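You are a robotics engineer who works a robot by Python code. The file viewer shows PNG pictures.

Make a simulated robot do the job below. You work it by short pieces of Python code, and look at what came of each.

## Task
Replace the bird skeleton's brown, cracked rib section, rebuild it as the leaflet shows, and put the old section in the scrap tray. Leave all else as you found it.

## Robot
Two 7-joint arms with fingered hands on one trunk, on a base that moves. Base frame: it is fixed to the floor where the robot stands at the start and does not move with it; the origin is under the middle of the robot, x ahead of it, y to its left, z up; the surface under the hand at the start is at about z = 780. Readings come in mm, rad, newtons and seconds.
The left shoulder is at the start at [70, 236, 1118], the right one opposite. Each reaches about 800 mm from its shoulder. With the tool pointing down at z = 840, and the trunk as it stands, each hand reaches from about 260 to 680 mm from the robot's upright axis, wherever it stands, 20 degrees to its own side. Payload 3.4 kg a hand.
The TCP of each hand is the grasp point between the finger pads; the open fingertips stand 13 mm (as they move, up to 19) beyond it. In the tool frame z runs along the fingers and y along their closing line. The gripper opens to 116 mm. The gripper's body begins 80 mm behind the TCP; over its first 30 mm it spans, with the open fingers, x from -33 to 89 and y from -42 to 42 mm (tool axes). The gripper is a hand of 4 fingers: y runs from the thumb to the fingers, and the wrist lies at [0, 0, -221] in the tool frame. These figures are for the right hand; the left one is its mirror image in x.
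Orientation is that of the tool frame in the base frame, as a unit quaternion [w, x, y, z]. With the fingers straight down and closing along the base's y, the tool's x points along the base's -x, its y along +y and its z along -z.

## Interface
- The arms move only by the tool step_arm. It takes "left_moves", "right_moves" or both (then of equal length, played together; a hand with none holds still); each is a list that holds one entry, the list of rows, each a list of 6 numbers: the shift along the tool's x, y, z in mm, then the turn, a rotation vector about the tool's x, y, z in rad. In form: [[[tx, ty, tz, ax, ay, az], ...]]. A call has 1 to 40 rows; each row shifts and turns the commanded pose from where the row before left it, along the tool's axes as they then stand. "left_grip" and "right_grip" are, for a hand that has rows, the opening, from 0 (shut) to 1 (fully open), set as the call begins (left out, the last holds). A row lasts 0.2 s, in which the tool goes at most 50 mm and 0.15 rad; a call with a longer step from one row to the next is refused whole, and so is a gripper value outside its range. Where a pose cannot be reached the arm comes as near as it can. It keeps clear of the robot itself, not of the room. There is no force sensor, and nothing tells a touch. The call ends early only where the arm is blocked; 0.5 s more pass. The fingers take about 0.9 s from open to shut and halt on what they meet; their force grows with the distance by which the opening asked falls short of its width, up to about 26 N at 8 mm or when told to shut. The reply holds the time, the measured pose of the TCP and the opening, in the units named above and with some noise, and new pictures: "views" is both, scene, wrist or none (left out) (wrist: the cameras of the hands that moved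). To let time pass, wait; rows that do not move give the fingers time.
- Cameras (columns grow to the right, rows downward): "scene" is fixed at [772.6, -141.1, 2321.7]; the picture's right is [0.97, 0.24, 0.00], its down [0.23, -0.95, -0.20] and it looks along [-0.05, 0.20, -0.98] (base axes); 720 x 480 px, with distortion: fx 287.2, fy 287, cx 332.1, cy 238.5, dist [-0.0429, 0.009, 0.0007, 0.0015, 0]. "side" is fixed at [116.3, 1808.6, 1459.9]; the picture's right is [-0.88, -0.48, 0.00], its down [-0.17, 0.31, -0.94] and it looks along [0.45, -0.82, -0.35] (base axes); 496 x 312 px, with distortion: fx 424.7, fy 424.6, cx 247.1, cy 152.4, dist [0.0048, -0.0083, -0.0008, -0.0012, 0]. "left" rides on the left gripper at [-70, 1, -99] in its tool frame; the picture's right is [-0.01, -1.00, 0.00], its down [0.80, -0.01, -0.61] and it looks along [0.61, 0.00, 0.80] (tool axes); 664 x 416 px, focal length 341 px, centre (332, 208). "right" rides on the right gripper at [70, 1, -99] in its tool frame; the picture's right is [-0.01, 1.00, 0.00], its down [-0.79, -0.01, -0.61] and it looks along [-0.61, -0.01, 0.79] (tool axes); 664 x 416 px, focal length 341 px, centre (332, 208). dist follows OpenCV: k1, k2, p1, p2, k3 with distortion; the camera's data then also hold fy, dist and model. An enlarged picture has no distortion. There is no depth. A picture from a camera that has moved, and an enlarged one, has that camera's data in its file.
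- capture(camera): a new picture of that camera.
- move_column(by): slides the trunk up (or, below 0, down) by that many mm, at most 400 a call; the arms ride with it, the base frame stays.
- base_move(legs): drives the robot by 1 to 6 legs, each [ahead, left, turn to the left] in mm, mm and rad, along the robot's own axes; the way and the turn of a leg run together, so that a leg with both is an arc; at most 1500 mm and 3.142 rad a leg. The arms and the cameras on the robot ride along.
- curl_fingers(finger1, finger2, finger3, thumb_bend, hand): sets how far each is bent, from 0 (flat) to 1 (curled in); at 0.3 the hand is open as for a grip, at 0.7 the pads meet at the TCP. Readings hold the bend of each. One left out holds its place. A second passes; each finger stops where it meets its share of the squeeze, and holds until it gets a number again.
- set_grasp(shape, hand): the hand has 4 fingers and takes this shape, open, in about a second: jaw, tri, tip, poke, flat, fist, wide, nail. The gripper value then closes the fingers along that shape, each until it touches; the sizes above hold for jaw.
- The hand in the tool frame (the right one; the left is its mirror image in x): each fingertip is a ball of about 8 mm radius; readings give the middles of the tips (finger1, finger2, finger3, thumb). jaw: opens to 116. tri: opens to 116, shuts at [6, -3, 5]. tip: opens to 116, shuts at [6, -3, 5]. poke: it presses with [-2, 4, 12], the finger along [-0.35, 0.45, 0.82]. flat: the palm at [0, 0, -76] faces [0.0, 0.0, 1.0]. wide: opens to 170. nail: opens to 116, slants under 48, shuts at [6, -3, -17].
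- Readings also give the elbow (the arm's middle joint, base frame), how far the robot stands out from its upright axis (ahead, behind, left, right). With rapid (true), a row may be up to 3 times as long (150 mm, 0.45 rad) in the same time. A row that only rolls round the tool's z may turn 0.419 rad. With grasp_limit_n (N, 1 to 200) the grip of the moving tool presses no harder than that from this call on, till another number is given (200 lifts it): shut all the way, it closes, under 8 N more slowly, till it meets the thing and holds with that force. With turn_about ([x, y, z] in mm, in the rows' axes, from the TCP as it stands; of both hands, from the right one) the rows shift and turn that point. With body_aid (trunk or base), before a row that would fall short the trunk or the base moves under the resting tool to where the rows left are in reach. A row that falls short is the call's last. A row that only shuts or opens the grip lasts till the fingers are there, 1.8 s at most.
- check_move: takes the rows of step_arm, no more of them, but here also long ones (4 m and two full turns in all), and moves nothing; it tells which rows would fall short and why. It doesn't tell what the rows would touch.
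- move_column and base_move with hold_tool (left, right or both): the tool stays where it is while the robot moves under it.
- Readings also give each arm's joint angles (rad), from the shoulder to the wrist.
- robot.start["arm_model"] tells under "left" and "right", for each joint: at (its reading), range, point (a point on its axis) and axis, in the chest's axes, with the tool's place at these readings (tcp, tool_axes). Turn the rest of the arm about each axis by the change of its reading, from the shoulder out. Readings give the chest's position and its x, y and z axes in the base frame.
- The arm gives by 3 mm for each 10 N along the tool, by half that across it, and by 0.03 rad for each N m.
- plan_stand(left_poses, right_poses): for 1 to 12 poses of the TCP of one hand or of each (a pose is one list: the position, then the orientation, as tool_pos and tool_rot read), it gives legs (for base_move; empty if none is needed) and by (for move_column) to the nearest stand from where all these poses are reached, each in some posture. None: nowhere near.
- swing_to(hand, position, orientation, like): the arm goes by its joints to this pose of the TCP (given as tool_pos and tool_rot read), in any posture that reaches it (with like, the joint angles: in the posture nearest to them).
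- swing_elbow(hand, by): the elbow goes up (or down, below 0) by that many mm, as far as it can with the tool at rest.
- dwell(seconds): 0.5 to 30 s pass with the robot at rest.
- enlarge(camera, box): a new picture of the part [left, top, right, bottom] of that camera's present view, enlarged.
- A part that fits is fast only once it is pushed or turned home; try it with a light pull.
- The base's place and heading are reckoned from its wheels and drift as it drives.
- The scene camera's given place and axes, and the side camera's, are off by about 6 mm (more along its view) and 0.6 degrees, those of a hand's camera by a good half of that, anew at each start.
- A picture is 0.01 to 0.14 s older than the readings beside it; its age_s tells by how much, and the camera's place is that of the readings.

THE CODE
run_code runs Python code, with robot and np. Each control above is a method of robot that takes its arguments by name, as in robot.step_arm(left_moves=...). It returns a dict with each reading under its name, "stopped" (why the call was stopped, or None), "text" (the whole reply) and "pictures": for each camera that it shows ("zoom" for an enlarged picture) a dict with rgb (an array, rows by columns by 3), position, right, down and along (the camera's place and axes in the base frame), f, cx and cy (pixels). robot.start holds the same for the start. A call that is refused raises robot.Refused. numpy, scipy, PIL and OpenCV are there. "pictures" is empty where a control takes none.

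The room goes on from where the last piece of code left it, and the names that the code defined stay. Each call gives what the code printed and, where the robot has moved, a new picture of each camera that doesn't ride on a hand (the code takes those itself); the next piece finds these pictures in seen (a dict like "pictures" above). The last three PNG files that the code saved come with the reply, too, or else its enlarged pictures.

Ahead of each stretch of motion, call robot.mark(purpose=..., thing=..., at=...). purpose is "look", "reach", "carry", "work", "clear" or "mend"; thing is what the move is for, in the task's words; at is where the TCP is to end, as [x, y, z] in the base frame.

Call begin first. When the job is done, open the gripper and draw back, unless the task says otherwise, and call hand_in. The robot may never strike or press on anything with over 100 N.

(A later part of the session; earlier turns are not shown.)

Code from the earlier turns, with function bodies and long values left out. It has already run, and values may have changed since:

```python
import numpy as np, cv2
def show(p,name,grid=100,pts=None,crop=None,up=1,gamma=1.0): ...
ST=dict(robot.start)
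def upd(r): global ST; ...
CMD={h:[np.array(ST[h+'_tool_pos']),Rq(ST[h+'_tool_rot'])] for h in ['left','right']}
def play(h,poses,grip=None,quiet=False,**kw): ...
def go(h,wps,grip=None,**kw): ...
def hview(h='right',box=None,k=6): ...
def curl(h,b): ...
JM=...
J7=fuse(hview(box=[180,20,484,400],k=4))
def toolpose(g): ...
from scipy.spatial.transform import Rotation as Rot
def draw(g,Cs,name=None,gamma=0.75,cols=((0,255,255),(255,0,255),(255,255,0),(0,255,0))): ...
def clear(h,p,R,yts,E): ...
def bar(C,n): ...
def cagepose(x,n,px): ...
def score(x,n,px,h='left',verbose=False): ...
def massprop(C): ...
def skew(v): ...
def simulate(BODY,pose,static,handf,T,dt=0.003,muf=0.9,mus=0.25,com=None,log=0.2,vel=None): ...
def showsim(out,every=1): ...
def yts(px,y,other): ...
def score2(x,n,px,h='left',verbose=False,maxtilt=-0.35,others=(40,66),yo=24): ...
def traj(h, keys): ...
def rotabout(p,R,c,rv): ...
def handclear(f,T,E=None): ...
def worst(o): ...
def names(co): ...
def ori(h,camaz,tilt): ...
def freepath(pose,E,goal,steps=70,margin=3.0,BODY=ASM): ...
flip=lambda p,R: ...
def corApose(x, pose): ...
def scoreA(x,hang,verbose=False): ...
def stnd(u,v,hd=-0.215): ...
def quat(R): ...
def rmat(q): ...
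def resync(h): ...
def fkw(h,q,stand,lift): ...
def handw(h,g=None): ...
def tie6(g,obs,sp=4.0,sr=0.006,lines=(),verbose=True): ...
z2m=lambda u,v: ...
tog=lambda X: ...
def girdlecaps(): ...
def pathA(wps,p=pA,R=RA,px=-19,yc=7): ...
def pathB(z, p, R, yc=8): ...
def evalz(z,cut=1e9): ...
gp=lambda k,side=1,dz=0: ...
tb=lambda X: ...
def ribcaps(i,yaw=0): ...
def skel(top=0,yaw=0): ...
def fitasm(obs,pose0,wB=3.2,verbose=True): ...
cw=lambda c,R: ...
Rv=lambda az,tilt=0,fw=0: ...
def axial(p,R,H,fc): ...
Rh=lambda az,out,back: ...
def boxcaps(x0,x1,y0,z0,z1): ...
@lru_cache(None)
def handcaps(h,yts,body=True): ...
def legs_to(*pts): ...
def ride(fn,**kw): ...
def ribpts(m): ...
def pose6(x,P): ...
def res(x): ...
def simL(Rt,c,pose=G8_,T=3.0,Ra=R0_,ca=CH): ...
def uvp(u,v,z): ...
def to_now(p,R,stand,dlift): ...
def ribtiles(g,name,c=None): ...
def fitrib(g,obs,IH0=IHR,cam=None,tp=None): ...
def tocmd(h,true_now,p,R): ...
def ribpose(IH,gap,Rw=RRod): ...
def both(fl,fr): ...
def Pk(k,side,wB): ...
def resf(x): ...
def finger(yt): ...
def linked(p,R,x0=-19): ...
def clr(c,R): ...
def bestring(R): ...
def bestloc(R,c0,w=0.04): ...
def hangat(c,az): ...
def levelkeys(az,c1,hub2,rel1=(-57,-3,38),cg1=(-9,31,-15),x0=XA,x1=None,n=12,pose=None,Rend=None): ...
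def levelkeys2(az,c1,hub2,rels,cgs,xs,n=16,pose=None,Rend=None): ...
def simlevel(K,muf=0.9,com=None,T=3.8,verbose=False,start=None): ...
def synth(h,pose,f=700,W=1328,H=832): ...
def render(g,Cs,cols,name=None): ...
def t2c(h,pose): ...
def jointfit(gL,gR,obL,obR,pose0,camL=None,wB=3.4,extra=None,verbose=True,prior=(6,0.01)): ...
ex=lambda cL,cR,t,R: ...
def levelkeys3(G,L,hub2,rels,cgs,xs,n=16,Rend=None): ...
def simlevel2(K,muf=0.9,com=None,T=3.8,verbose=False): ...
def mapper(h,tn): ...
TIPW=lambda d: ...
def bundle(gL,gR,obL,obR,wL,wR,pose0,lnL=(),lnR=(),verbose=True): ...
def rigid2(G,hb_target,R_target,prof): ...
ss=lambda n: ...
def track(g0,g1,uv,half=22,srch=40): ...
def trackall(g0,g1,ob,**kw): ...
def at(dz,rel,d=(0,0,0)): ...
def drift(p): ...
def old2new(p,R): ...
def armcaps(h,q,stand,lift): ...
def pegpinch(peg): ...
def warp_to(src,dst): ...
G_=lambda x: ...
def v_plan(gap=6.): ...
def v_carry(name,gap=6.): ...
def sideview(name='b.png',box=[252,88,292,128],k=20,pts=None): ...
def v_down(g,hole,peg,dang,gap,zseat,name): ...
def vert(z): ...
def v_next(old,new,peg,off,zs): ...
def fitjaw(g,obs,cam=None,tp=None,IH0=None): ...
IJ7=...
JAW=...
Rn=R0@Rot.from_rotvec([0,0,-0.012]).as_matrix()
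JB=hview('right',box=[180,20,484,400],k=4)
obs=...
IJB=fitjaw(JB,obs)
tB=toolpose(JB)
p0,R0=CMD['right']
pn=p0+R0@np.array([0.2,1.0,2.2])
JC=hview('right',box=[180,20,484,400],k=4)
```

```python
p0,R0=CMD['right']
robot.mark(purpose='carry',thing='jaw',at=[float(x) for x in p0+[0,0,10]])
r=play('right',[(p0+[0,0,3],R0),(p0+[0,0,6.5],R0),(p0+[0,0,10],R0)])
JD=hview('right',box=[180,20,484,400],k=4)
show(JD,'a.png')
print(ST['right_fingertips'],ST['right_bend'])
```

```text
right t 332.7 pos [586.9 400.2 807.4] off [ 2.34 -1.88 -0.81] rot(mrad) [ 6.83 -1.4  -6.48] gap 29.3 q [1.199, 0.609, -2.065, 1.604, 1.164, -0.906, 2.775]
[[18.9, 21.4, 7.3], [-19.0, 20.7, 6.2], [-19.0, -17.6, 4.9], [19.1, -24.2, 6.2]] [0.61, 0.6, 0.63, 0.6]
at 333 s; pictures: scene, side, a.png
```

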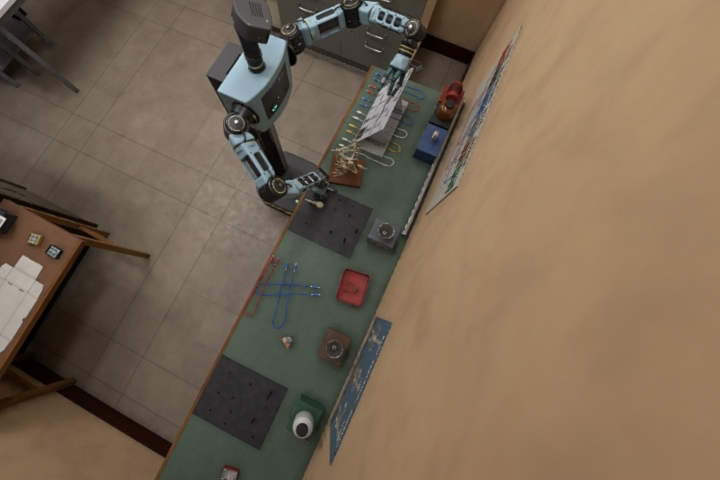

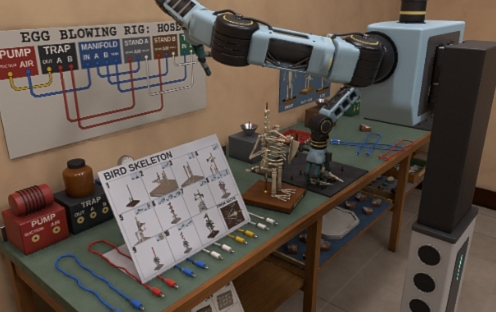

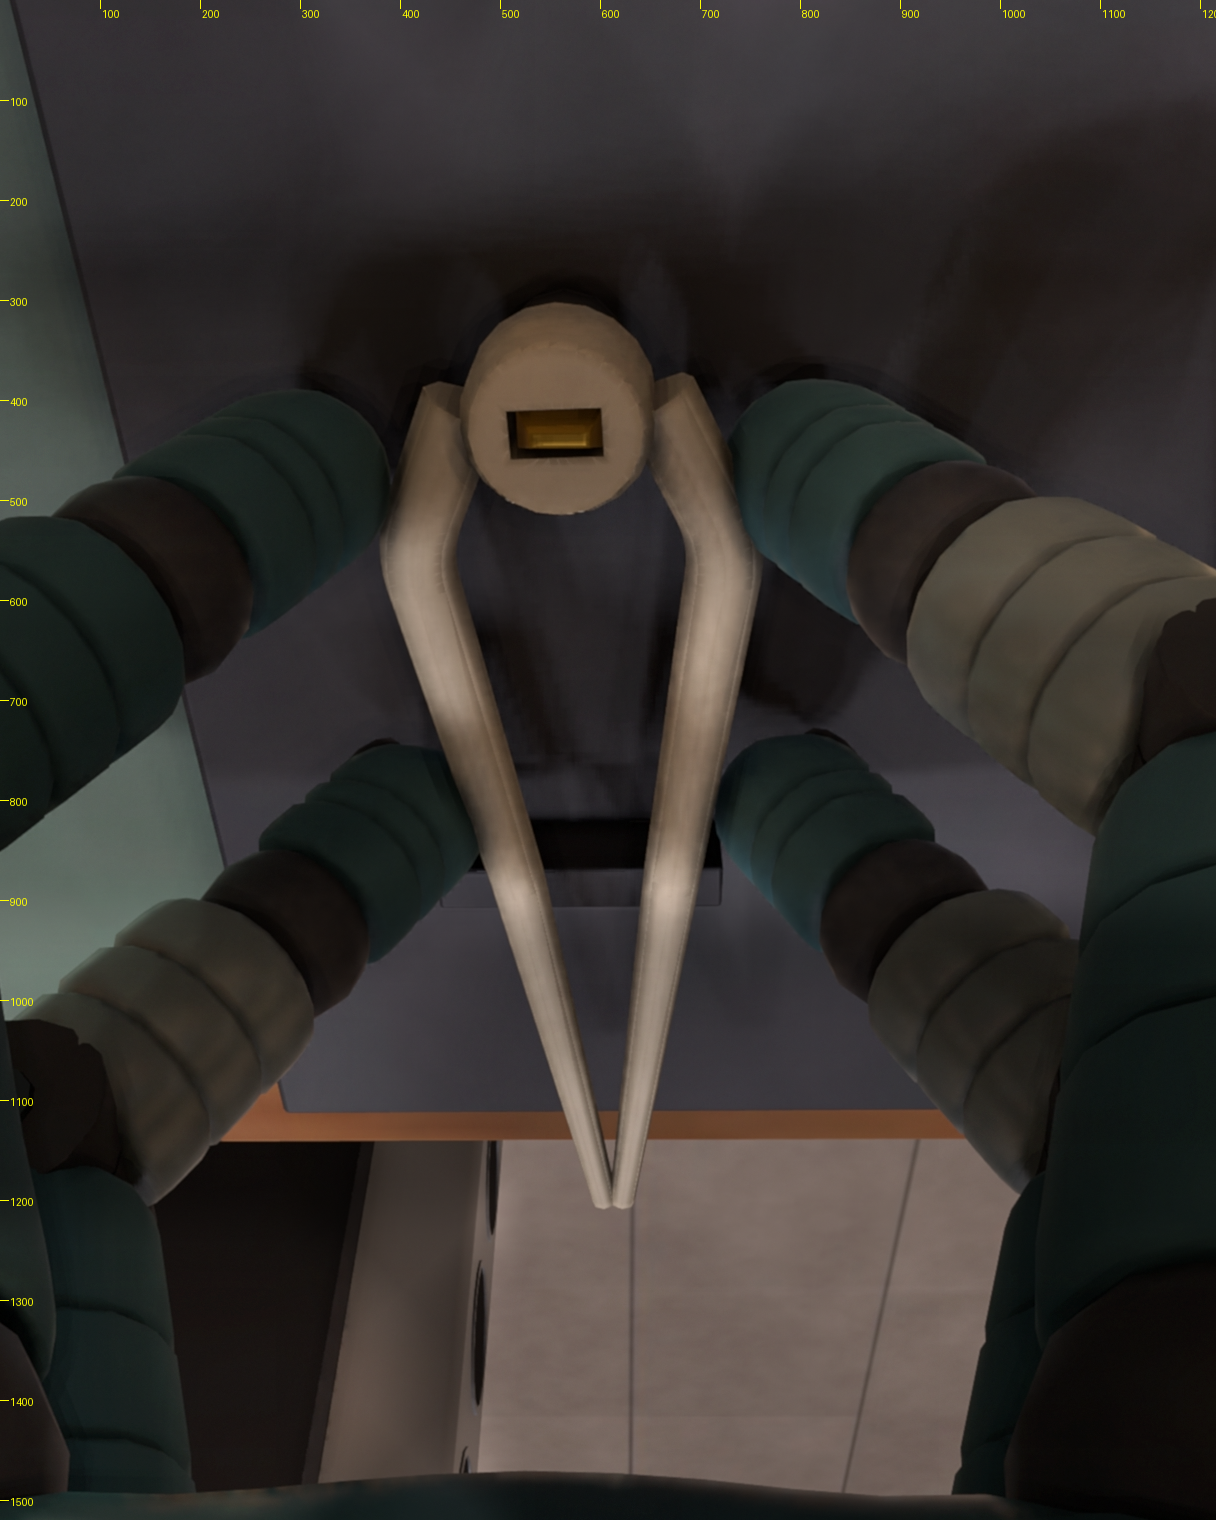

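```python
show(JD,'a.png',grid=20,crop=[380,290,780,540],up=3.5,gamma=0.7)
show(JD,'b.png',grid=20,crop=[540,1130,700,1230],up=5,gamma=0.7)
obs=dict(bl=(506,411.5),br=(601,408),fl=(510.5,459),fr=(603.5,456),tipL=(603,1205),tipR=(623,1205),rootL=(439,382),rootR=(686,373))
IJD=fitjaw(JD,obs)
print(JAW)
```

```text
res [ 0.1 -0.7  0.5 -0.7 -0.1  1.2  0.7  0.8 -0.2 -0.1 -0.1  0.   0.2 -0.5 -3.5 -1.  -2.1] 
 hub top in tool [25.09 -1.44  2.4 ] rot [-2.41 -6.73 -2.39] sd [0.25 0.04 0.58 0.68 0.28 0.1 ]
{'a': array([[  0. ,   0. ,  -5. ],
       [  1.5,   9. ,  -4.5],
       [-10. ,  12. ,  -4.5],
       [-44. ,   7.7,  -4.7],
       [  1.5,  -9. ,  -4.5],
       [-10. , -12. ,  -4.5],
       [-44. ,  -7.7,  -4.7]]), 'b': array([[  0. ,   0. ,  -5.1],
       [-10. ,  12. ,  -4.5],
       [-44. ,   7.7,  -4.7],
       [-94. ,   1.2,  -5. ],
       [-10. , -12. ,  -4.5],
       [-44. ,  -7.7,  -4.7],
       [-94. ,  -1.2,  -5. ]]), 'r': array([7.3, 3. , 2.8, 1.8, 3. , 2.8, 1.8]), 'n': ['jhub', 'j0', 'j1', 'j2', 'j0', 'j1', 'j2']}
at 333 s; pictures: a.png, b.png
```

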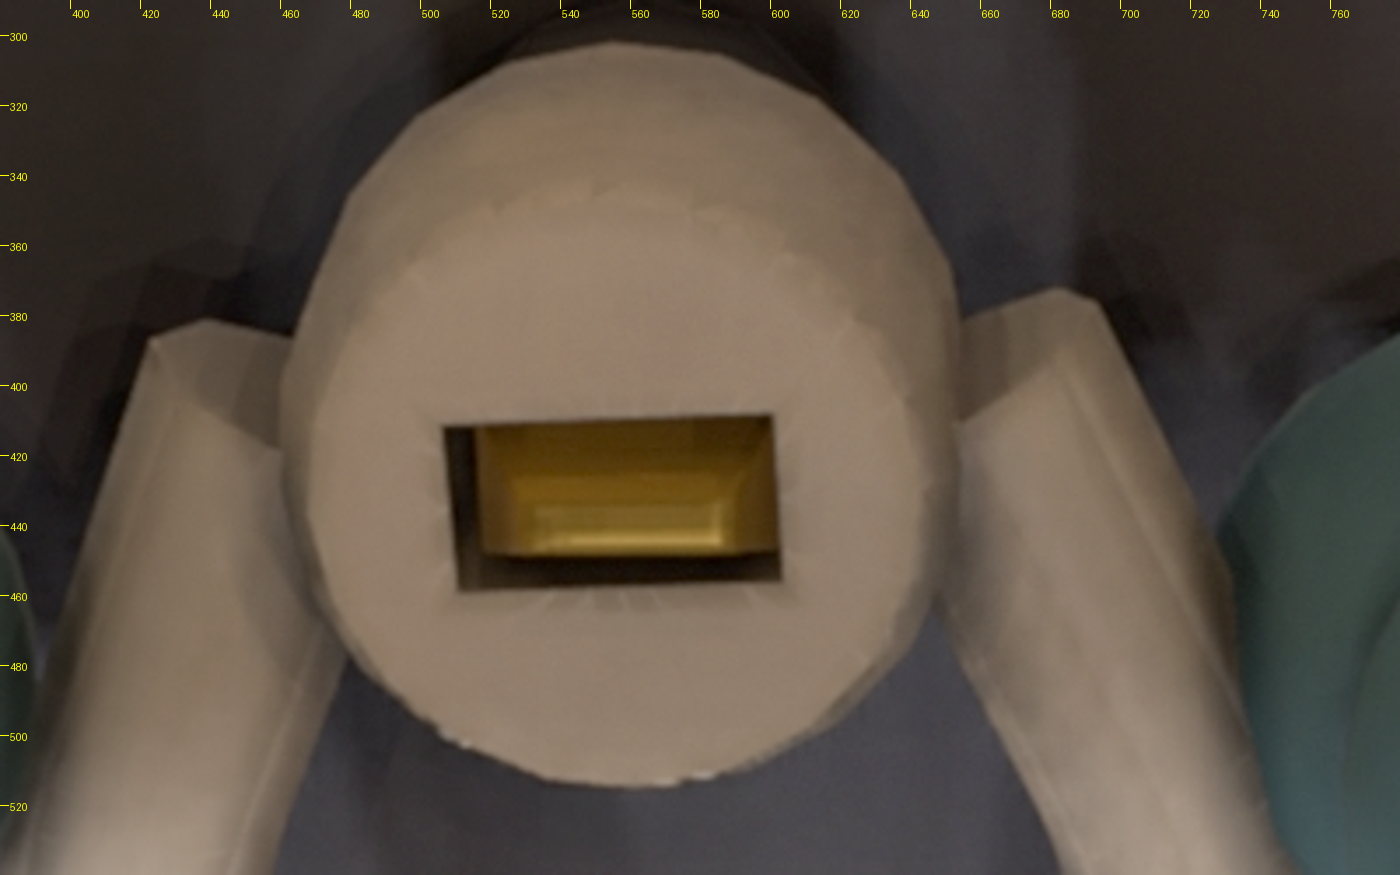

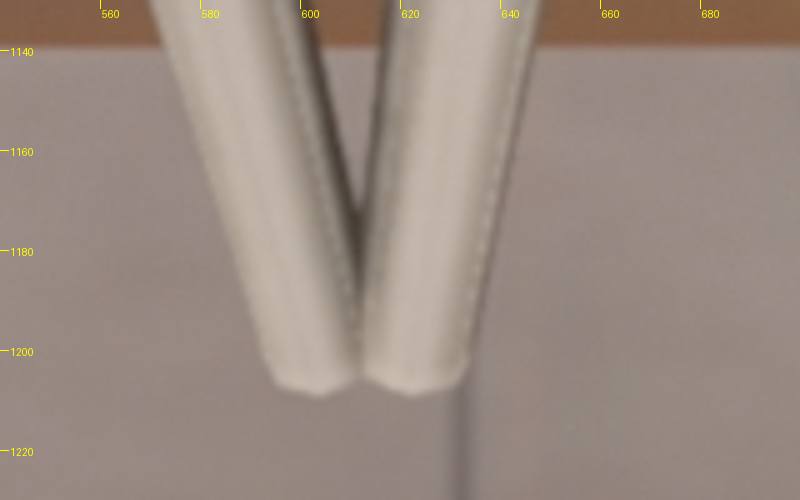

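```python
r=robot.dwell(seconds=1.0); upd(r)
JE=hview('right',box=[180,20,484,400],k=4)
print(ST['t'],ST['right_tool_pos'],ST['right_fingertips'],ST['right_bend'])
show(JE,'a.png',grid=20,crop=[380,290,780,540],up=3.5,gamma=0.7)
show(JE,'b.png',grid=20,crop=[540,1130,700,1250],up=5,gamma=0.7)
```

```text
333.7 [586.8, 400.1, 807.4] [[19.8, 20.0, 7.0], [-19.0, 20.7, 6.2], [-18.9, -17.5, 5.1], [19.1, -24.2, 6.2]] [0.61, 0.6, 0.63, 0.6]
at 334 s; pictures: scene, side, a.png, b.png
```

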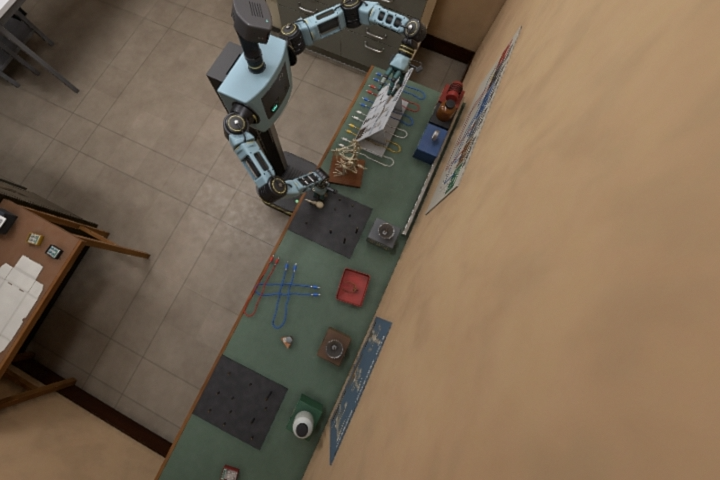

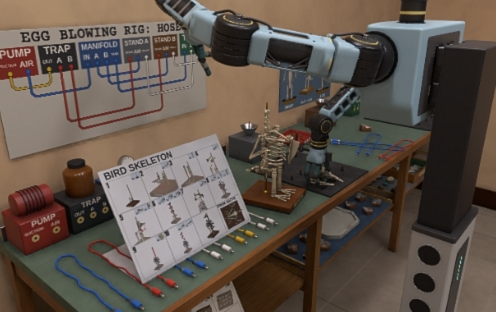

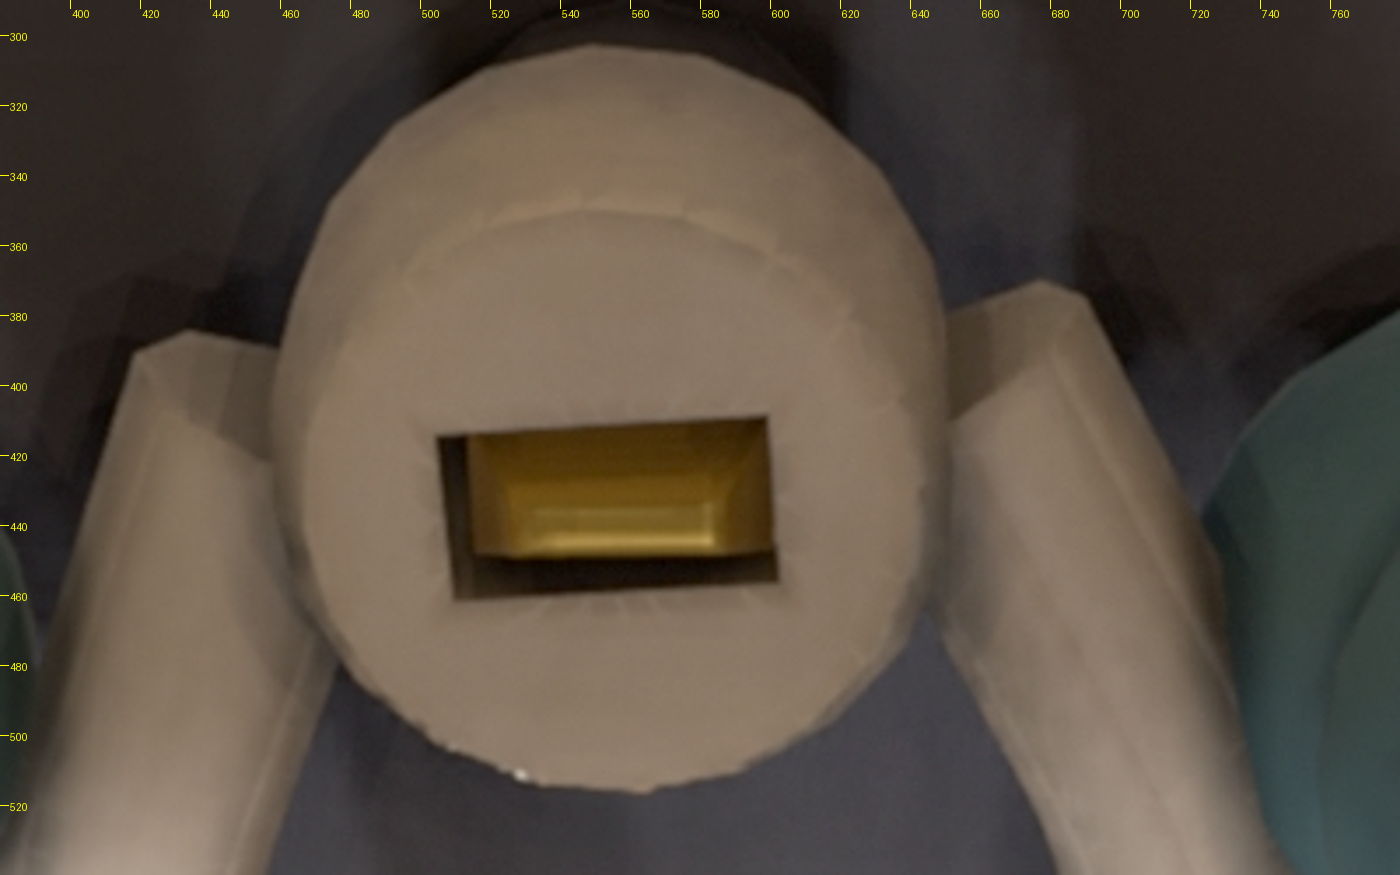

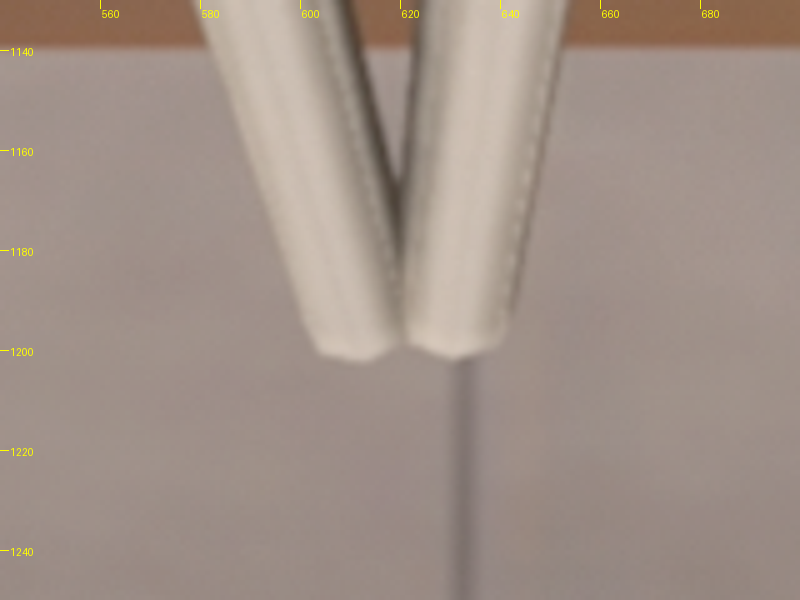

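```python
p0,R0=CMD['right']
pn=p0+np.array([0,0.7,-4.7])
robot.mark(purpose='mend',thing='jaw',at=[float(x) for x in pn])
r=play('right',[(p0,R0),((p0+pn)/2,R0),(pn,R0)],grip=0.30)
JF=hview('right',box=[180,20,484,400],k=4)
print(ST['right_fingertips'],ST['right_bend'])
show(JF,'a.png')
```

```text
right t 336.1 pos [587.6 400.7 802.9] off [ 3.04 -2.08 -0.61] rot(mrad) [ 4.63 -3.18 -4.48] gap 35.1 q [1.185, 0.597, -2.063, 1.581, 1.164, -0.897, 2.768]
[[18.5, 26.4, 4.6], [-18.9, 25.6, 4.3], [-19.2, -25.4, 5.2], [19.7, -25.9, 5.1]] [0.58, 0.58, 0.58, 0.58]
at 336 s; pictures: scene, side, a.png
```

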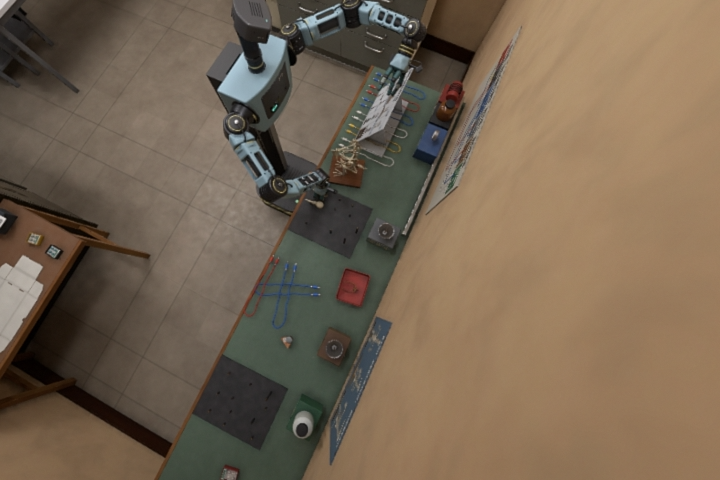

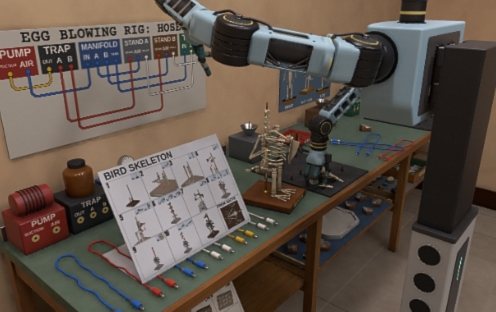

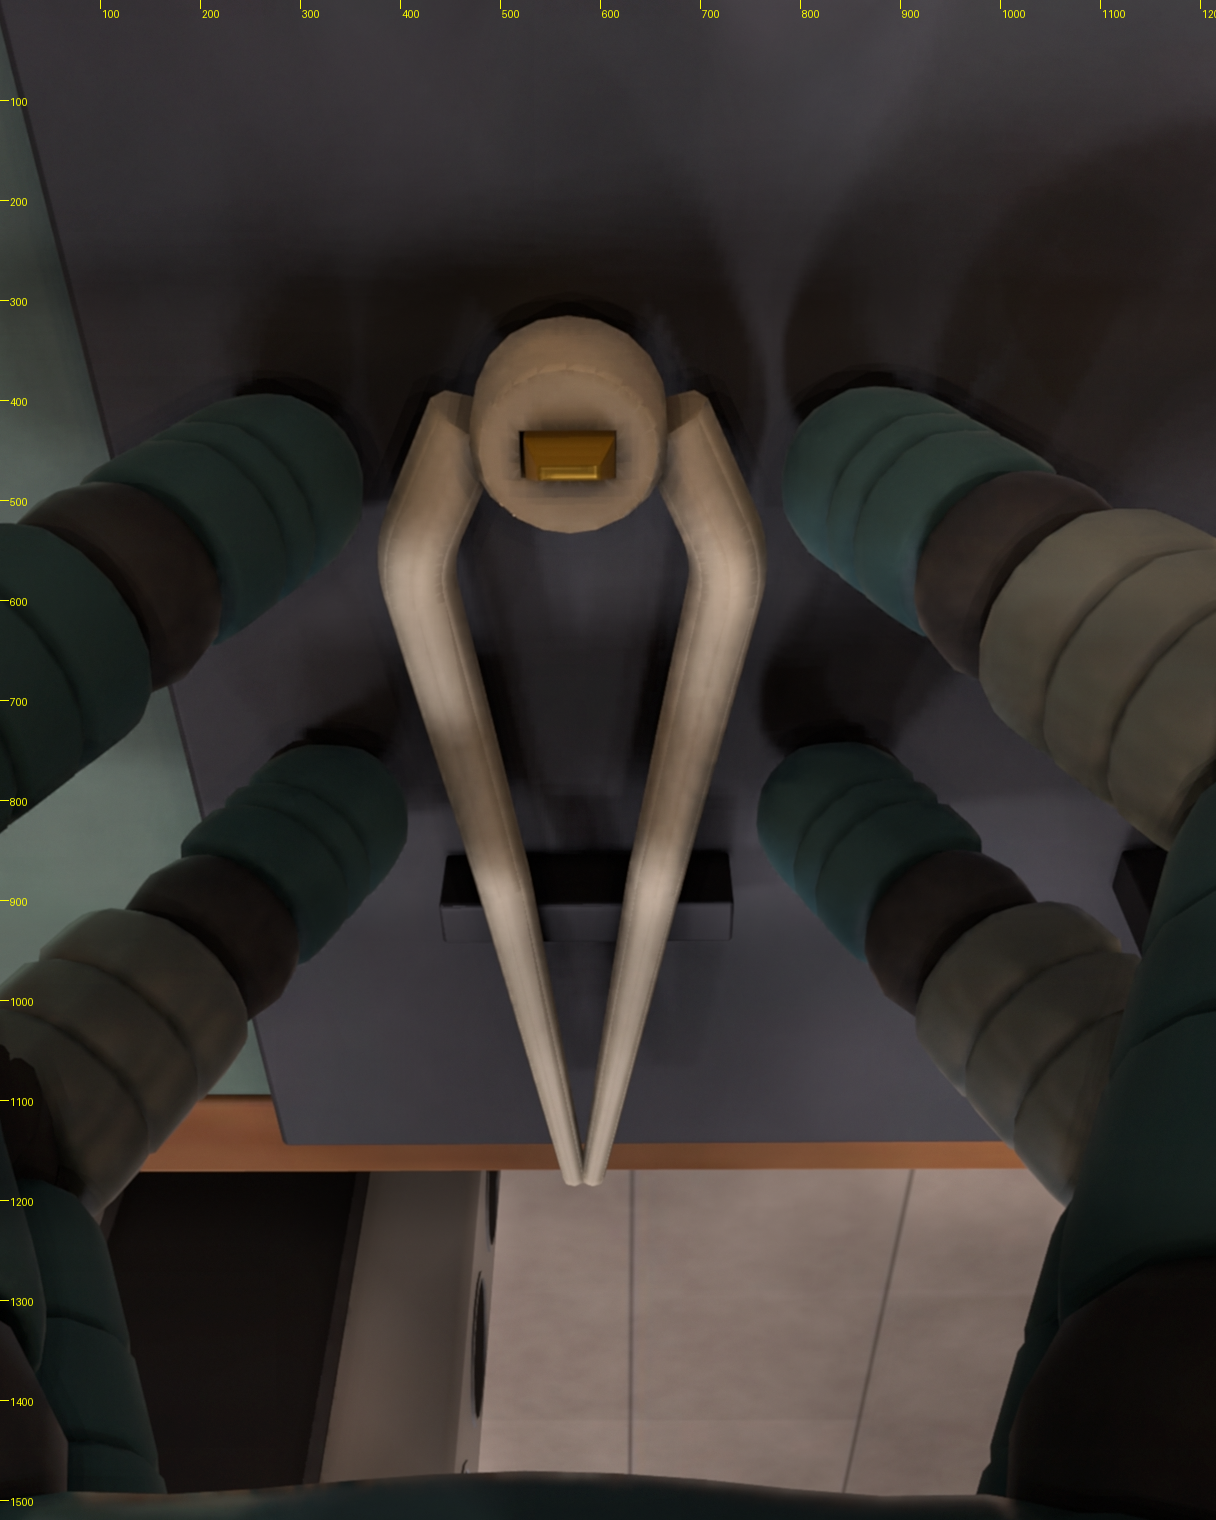

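```python
robot.mark(purpose='reach',thing='jaw',at=[float(x) for x in CMD['right'][0]])
r=robot.curl_fingers(finger1=.617,thumb_bend=.611,hand='right'); upd(r)
print(ST['t'],ST['right_tool_pos'],ST['right_fingertips'],ST['right_bend'])
JG=hview('right',box=[180,20,484,400],k=4)
show(JG,'a.png',grid=20,crop=[300,280,850,620],up=2.6,gamma=0.7)
```

```text
337.5 [588.0, 400.4, 802.9] [[18.8, 19.5, 5.1], [-18.9, 25.6, 4.3], [-19.2, -25.4, 5.2], [18.0, -20.5, 4.6]] [0.61, 0.58, 0.58, 0.61]
at 338 s; pictures: scene, side, a.png
```

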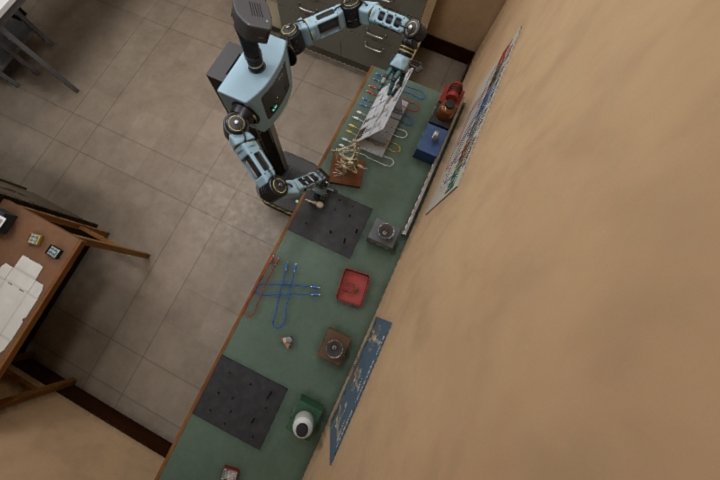

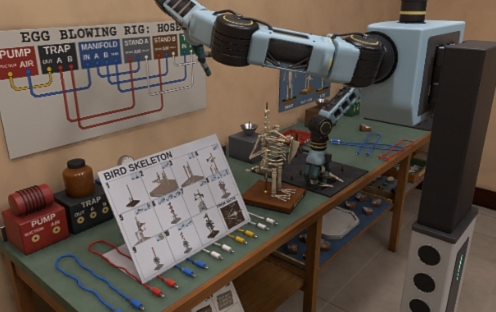

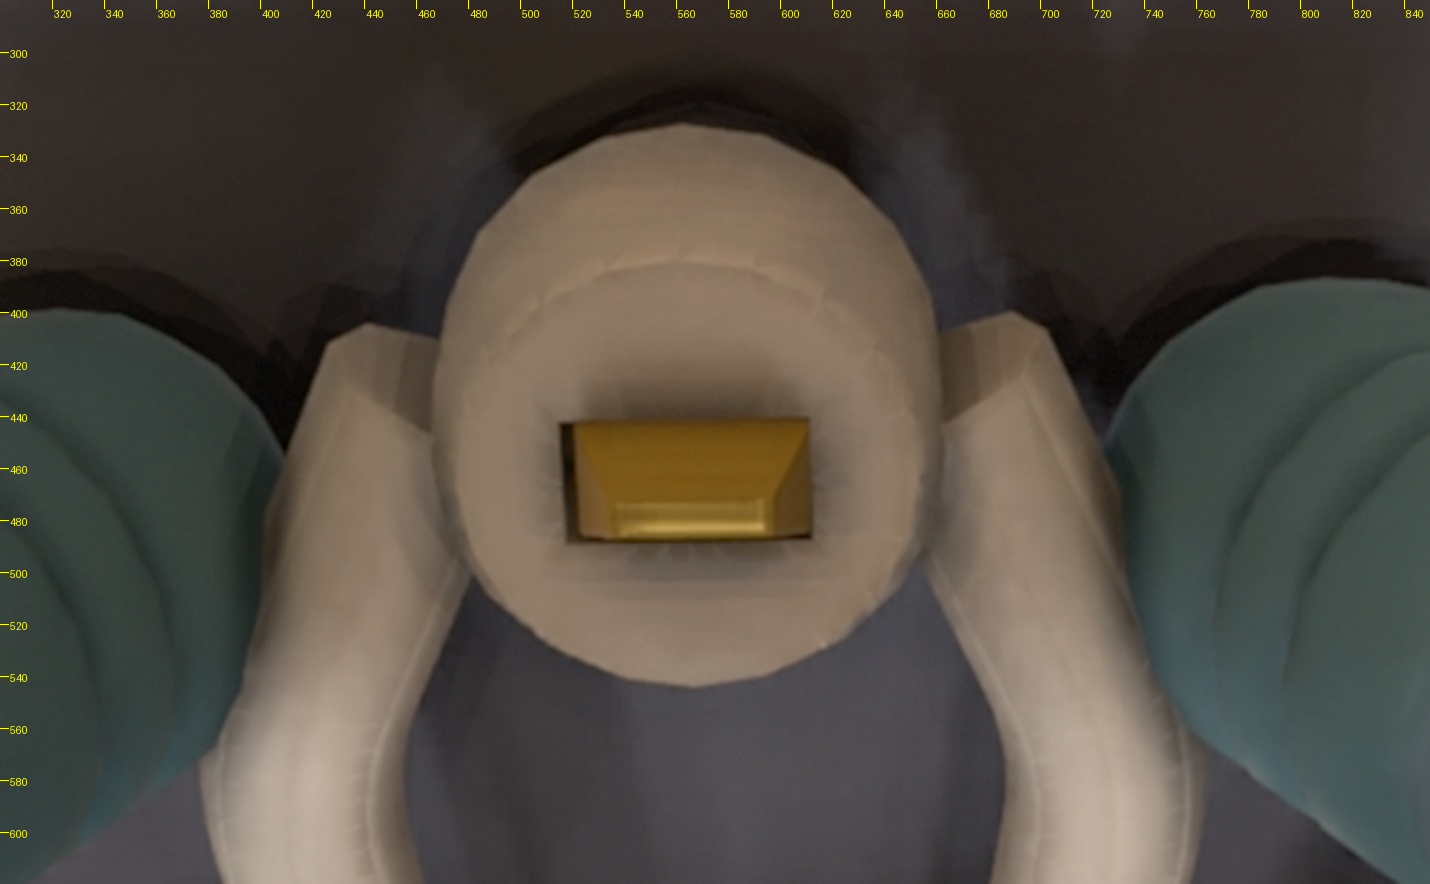

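```python
r=robot.dwell(seconds=2.0); upd(r)
print(ST['t'],ST['right_tool_pos'],ST['right_fingertips'],ST['right_bend'])
JH=hview('right',box=[180,20,484,400],k=4)
show(JH,'a.png',grid=20,crop=[300,280,850,620],up=2.6,gamma=0.7)
show(J7,'b.png',grid=20,crop=[300,280,850,620],up=2.6,gamma=0.7)
```

```text
339.5 [587.5, 401.7, 802.5] [[19.1, 22.4, 5.5], [-18.9, 25.6, 4.3], [-19.2, -25.4, 5.2], [21.2, -19.9, 5.8]] [0.6, 0.58, 0.58, 0.64]
at 340 s; pictures: scene, side, a.png, b.png
```

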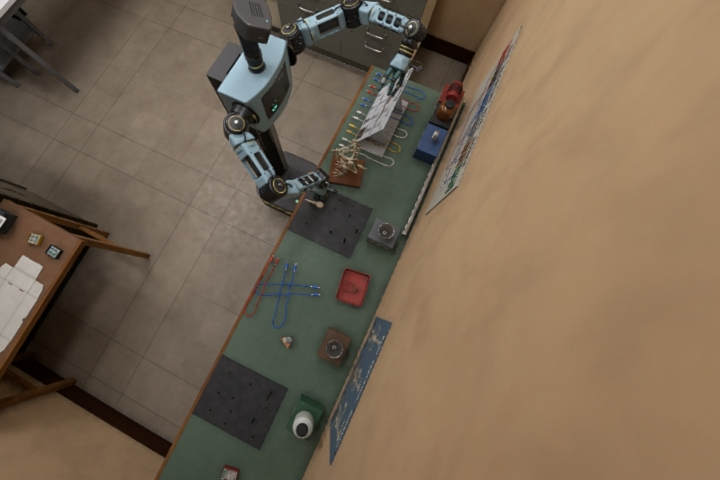

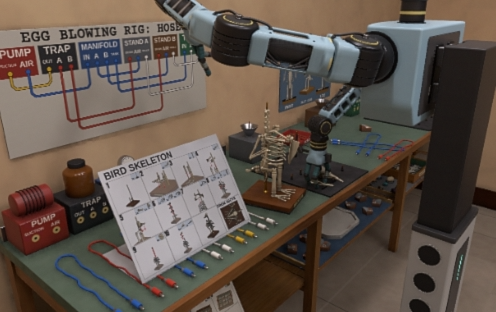

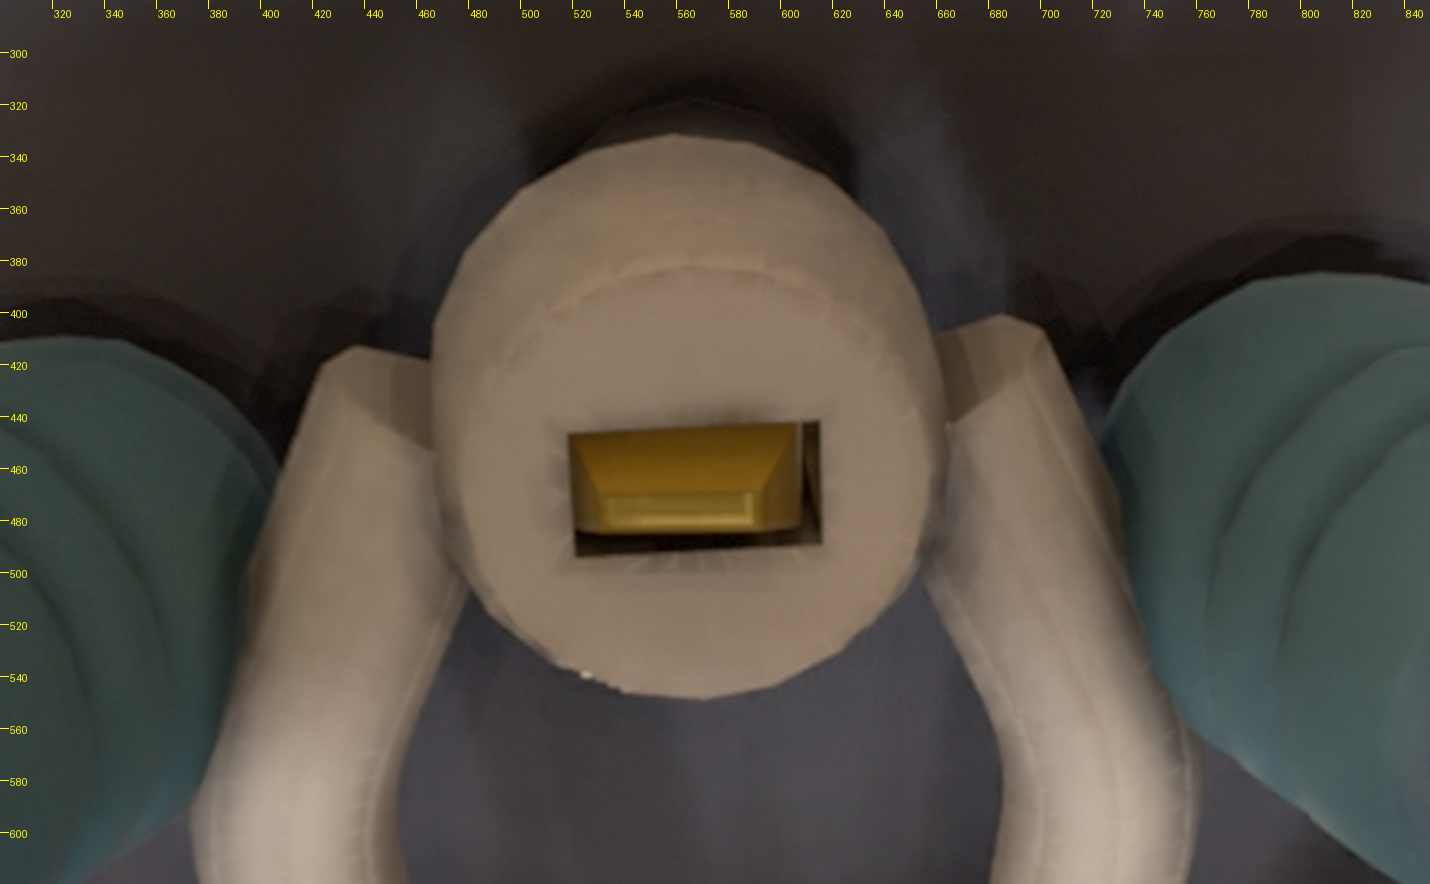

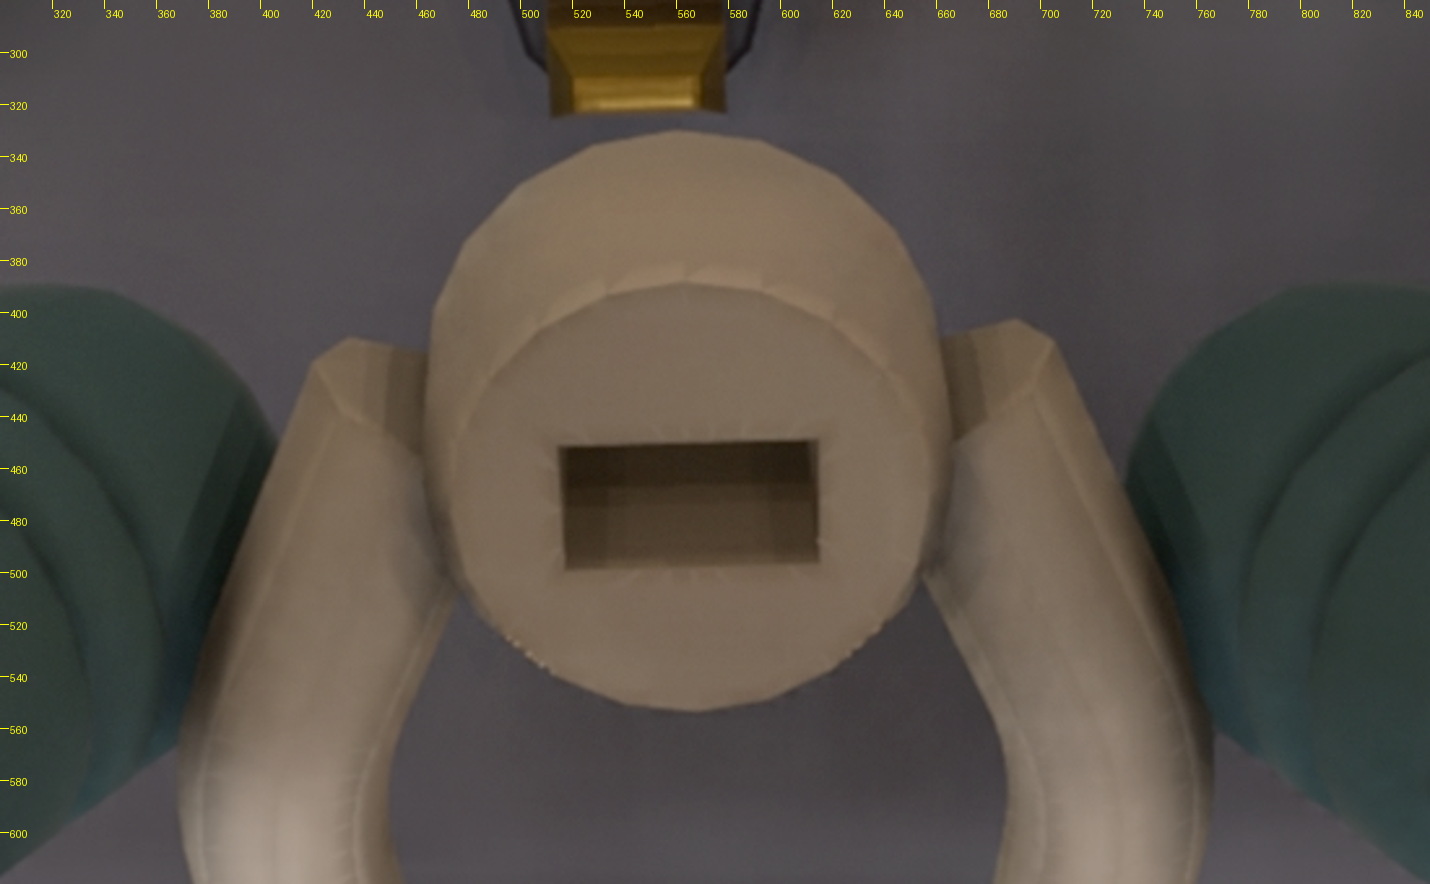

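```python
show(JH,'a.png')
show(JH,'b.png',grid=20,crop=[540,1130,700,1250],up=5,gamma=0.7)
```

```text
at 340 s; pictures: a.png, b.png
```

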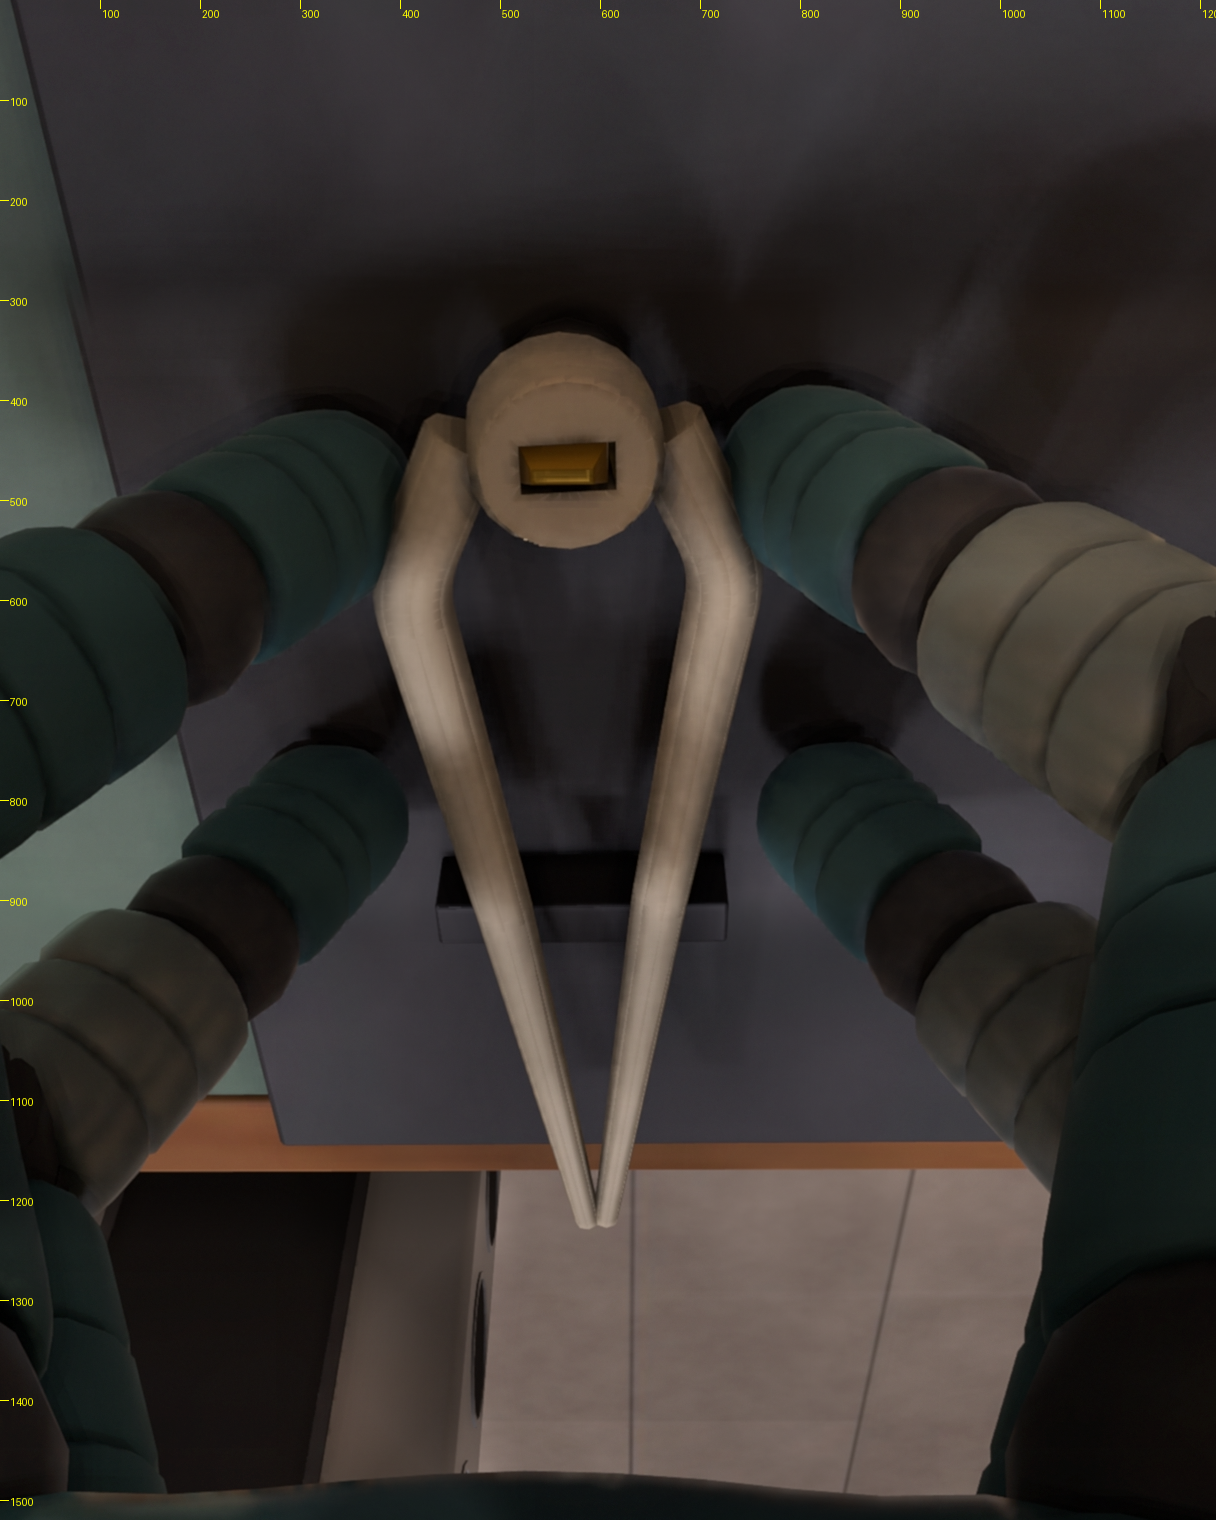

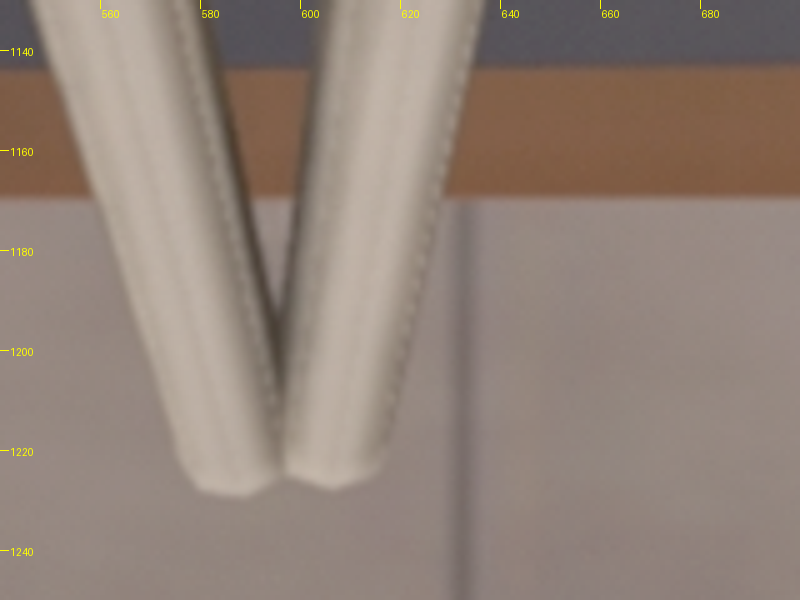

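```python
obs=dict(bl=(518.5,446.5),br=(615.3,441.5),fl=(521.5,494),fr=(616.3,489),tipL=(586.5,1225),tipR=(606.5,1224),rootL=(438,413),rootR=(686,401))
IJH=fitjaw(JH,obs)
def bars(IH):
    for nm,q in [('nearL',(-6,10.96,-4.5)),('nearR',(-6,-10.96,-4.5)),('farL',(-44,7.7,-4.7)),('farR',(-44,-7.7,-4.7))]:
        print(nm,np.round(IH[0]+IH[1]@np.array(q),1),end='; ')
    print()
for I in (IJ7,IJB,IJD,IJH): bars(I)
```

```text
res [-0.6 -1.4 -0.1 -0.6 -0.7  0.5  0.   1.2  0.2 -0.1  0.2 -0.2  2.9  0.5  1.1  0.7  3.2] 
 hub top in tool [23.64 -0.43 -0.8 ] rot [ 3.71 -5.76 -0.63] sd [0.26 0.03 0.55 0.65 0.26 0.1 ]
nearL [ 18.6 -11.6  -0.2]; nearR [18.6 10.3  0.6]; farL [-19.4  -8.3  -1.1]; farR [-19.4   7.1  -0.5]; 
nearL [ 18.7 -10.4   3.4]; nearR [18.8 11.5  3.4]; farL [-19.3  -6.9   1.6]; farR [-19.2   8.5   1.6]; 
nearL [ 18.1 -11.9   6.6]; nearR [19.1  9.9  5.7]; farL [-19.5  -7.2   2.2]; farR [-18.8   8.2   1.6]; 
nearL [ 17.1 -11.6   2.4]; nearR [17.3 10.3  3.8]; farL [-20.7  -7.8  -1. ]; farR [-20.5   7.6  -0. ];
at 340 s; pictures: none, as the robot has not moved
```

```python
p0,R0=CMD['right']
robot.mark(purpose='mend',thing='jaw',at=[float(x) for x in p0])
r=curl('right',[.594,.615,.612,.590])
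r=play('right',[(p0,R0)],grasp_limit_n=3)
JI=hview('right',box=[180,20,484,400],k=4)
show(JI,'a.png')
```

```text
341.2 [[18.6, 20.0, 5.8], [-19.4, 20.5, 4.9], [-18.9, -19.9, 5.5], [18.3, -23.7, 4.4]] [0.62, 0.61, 0.61, 0.59] 28.6
right t 341.8 pos [587.2 402.  802.1] off [ 2.64 -0.78 -1.41] rot(mrad) [ 5.05  0.8  -6.47] gap 31.4 q [1.185, 0.595, -2.063, 1.581, 1.164, -0.897, 2.768]
at 342 s; pictures: scene, side, a.png
```

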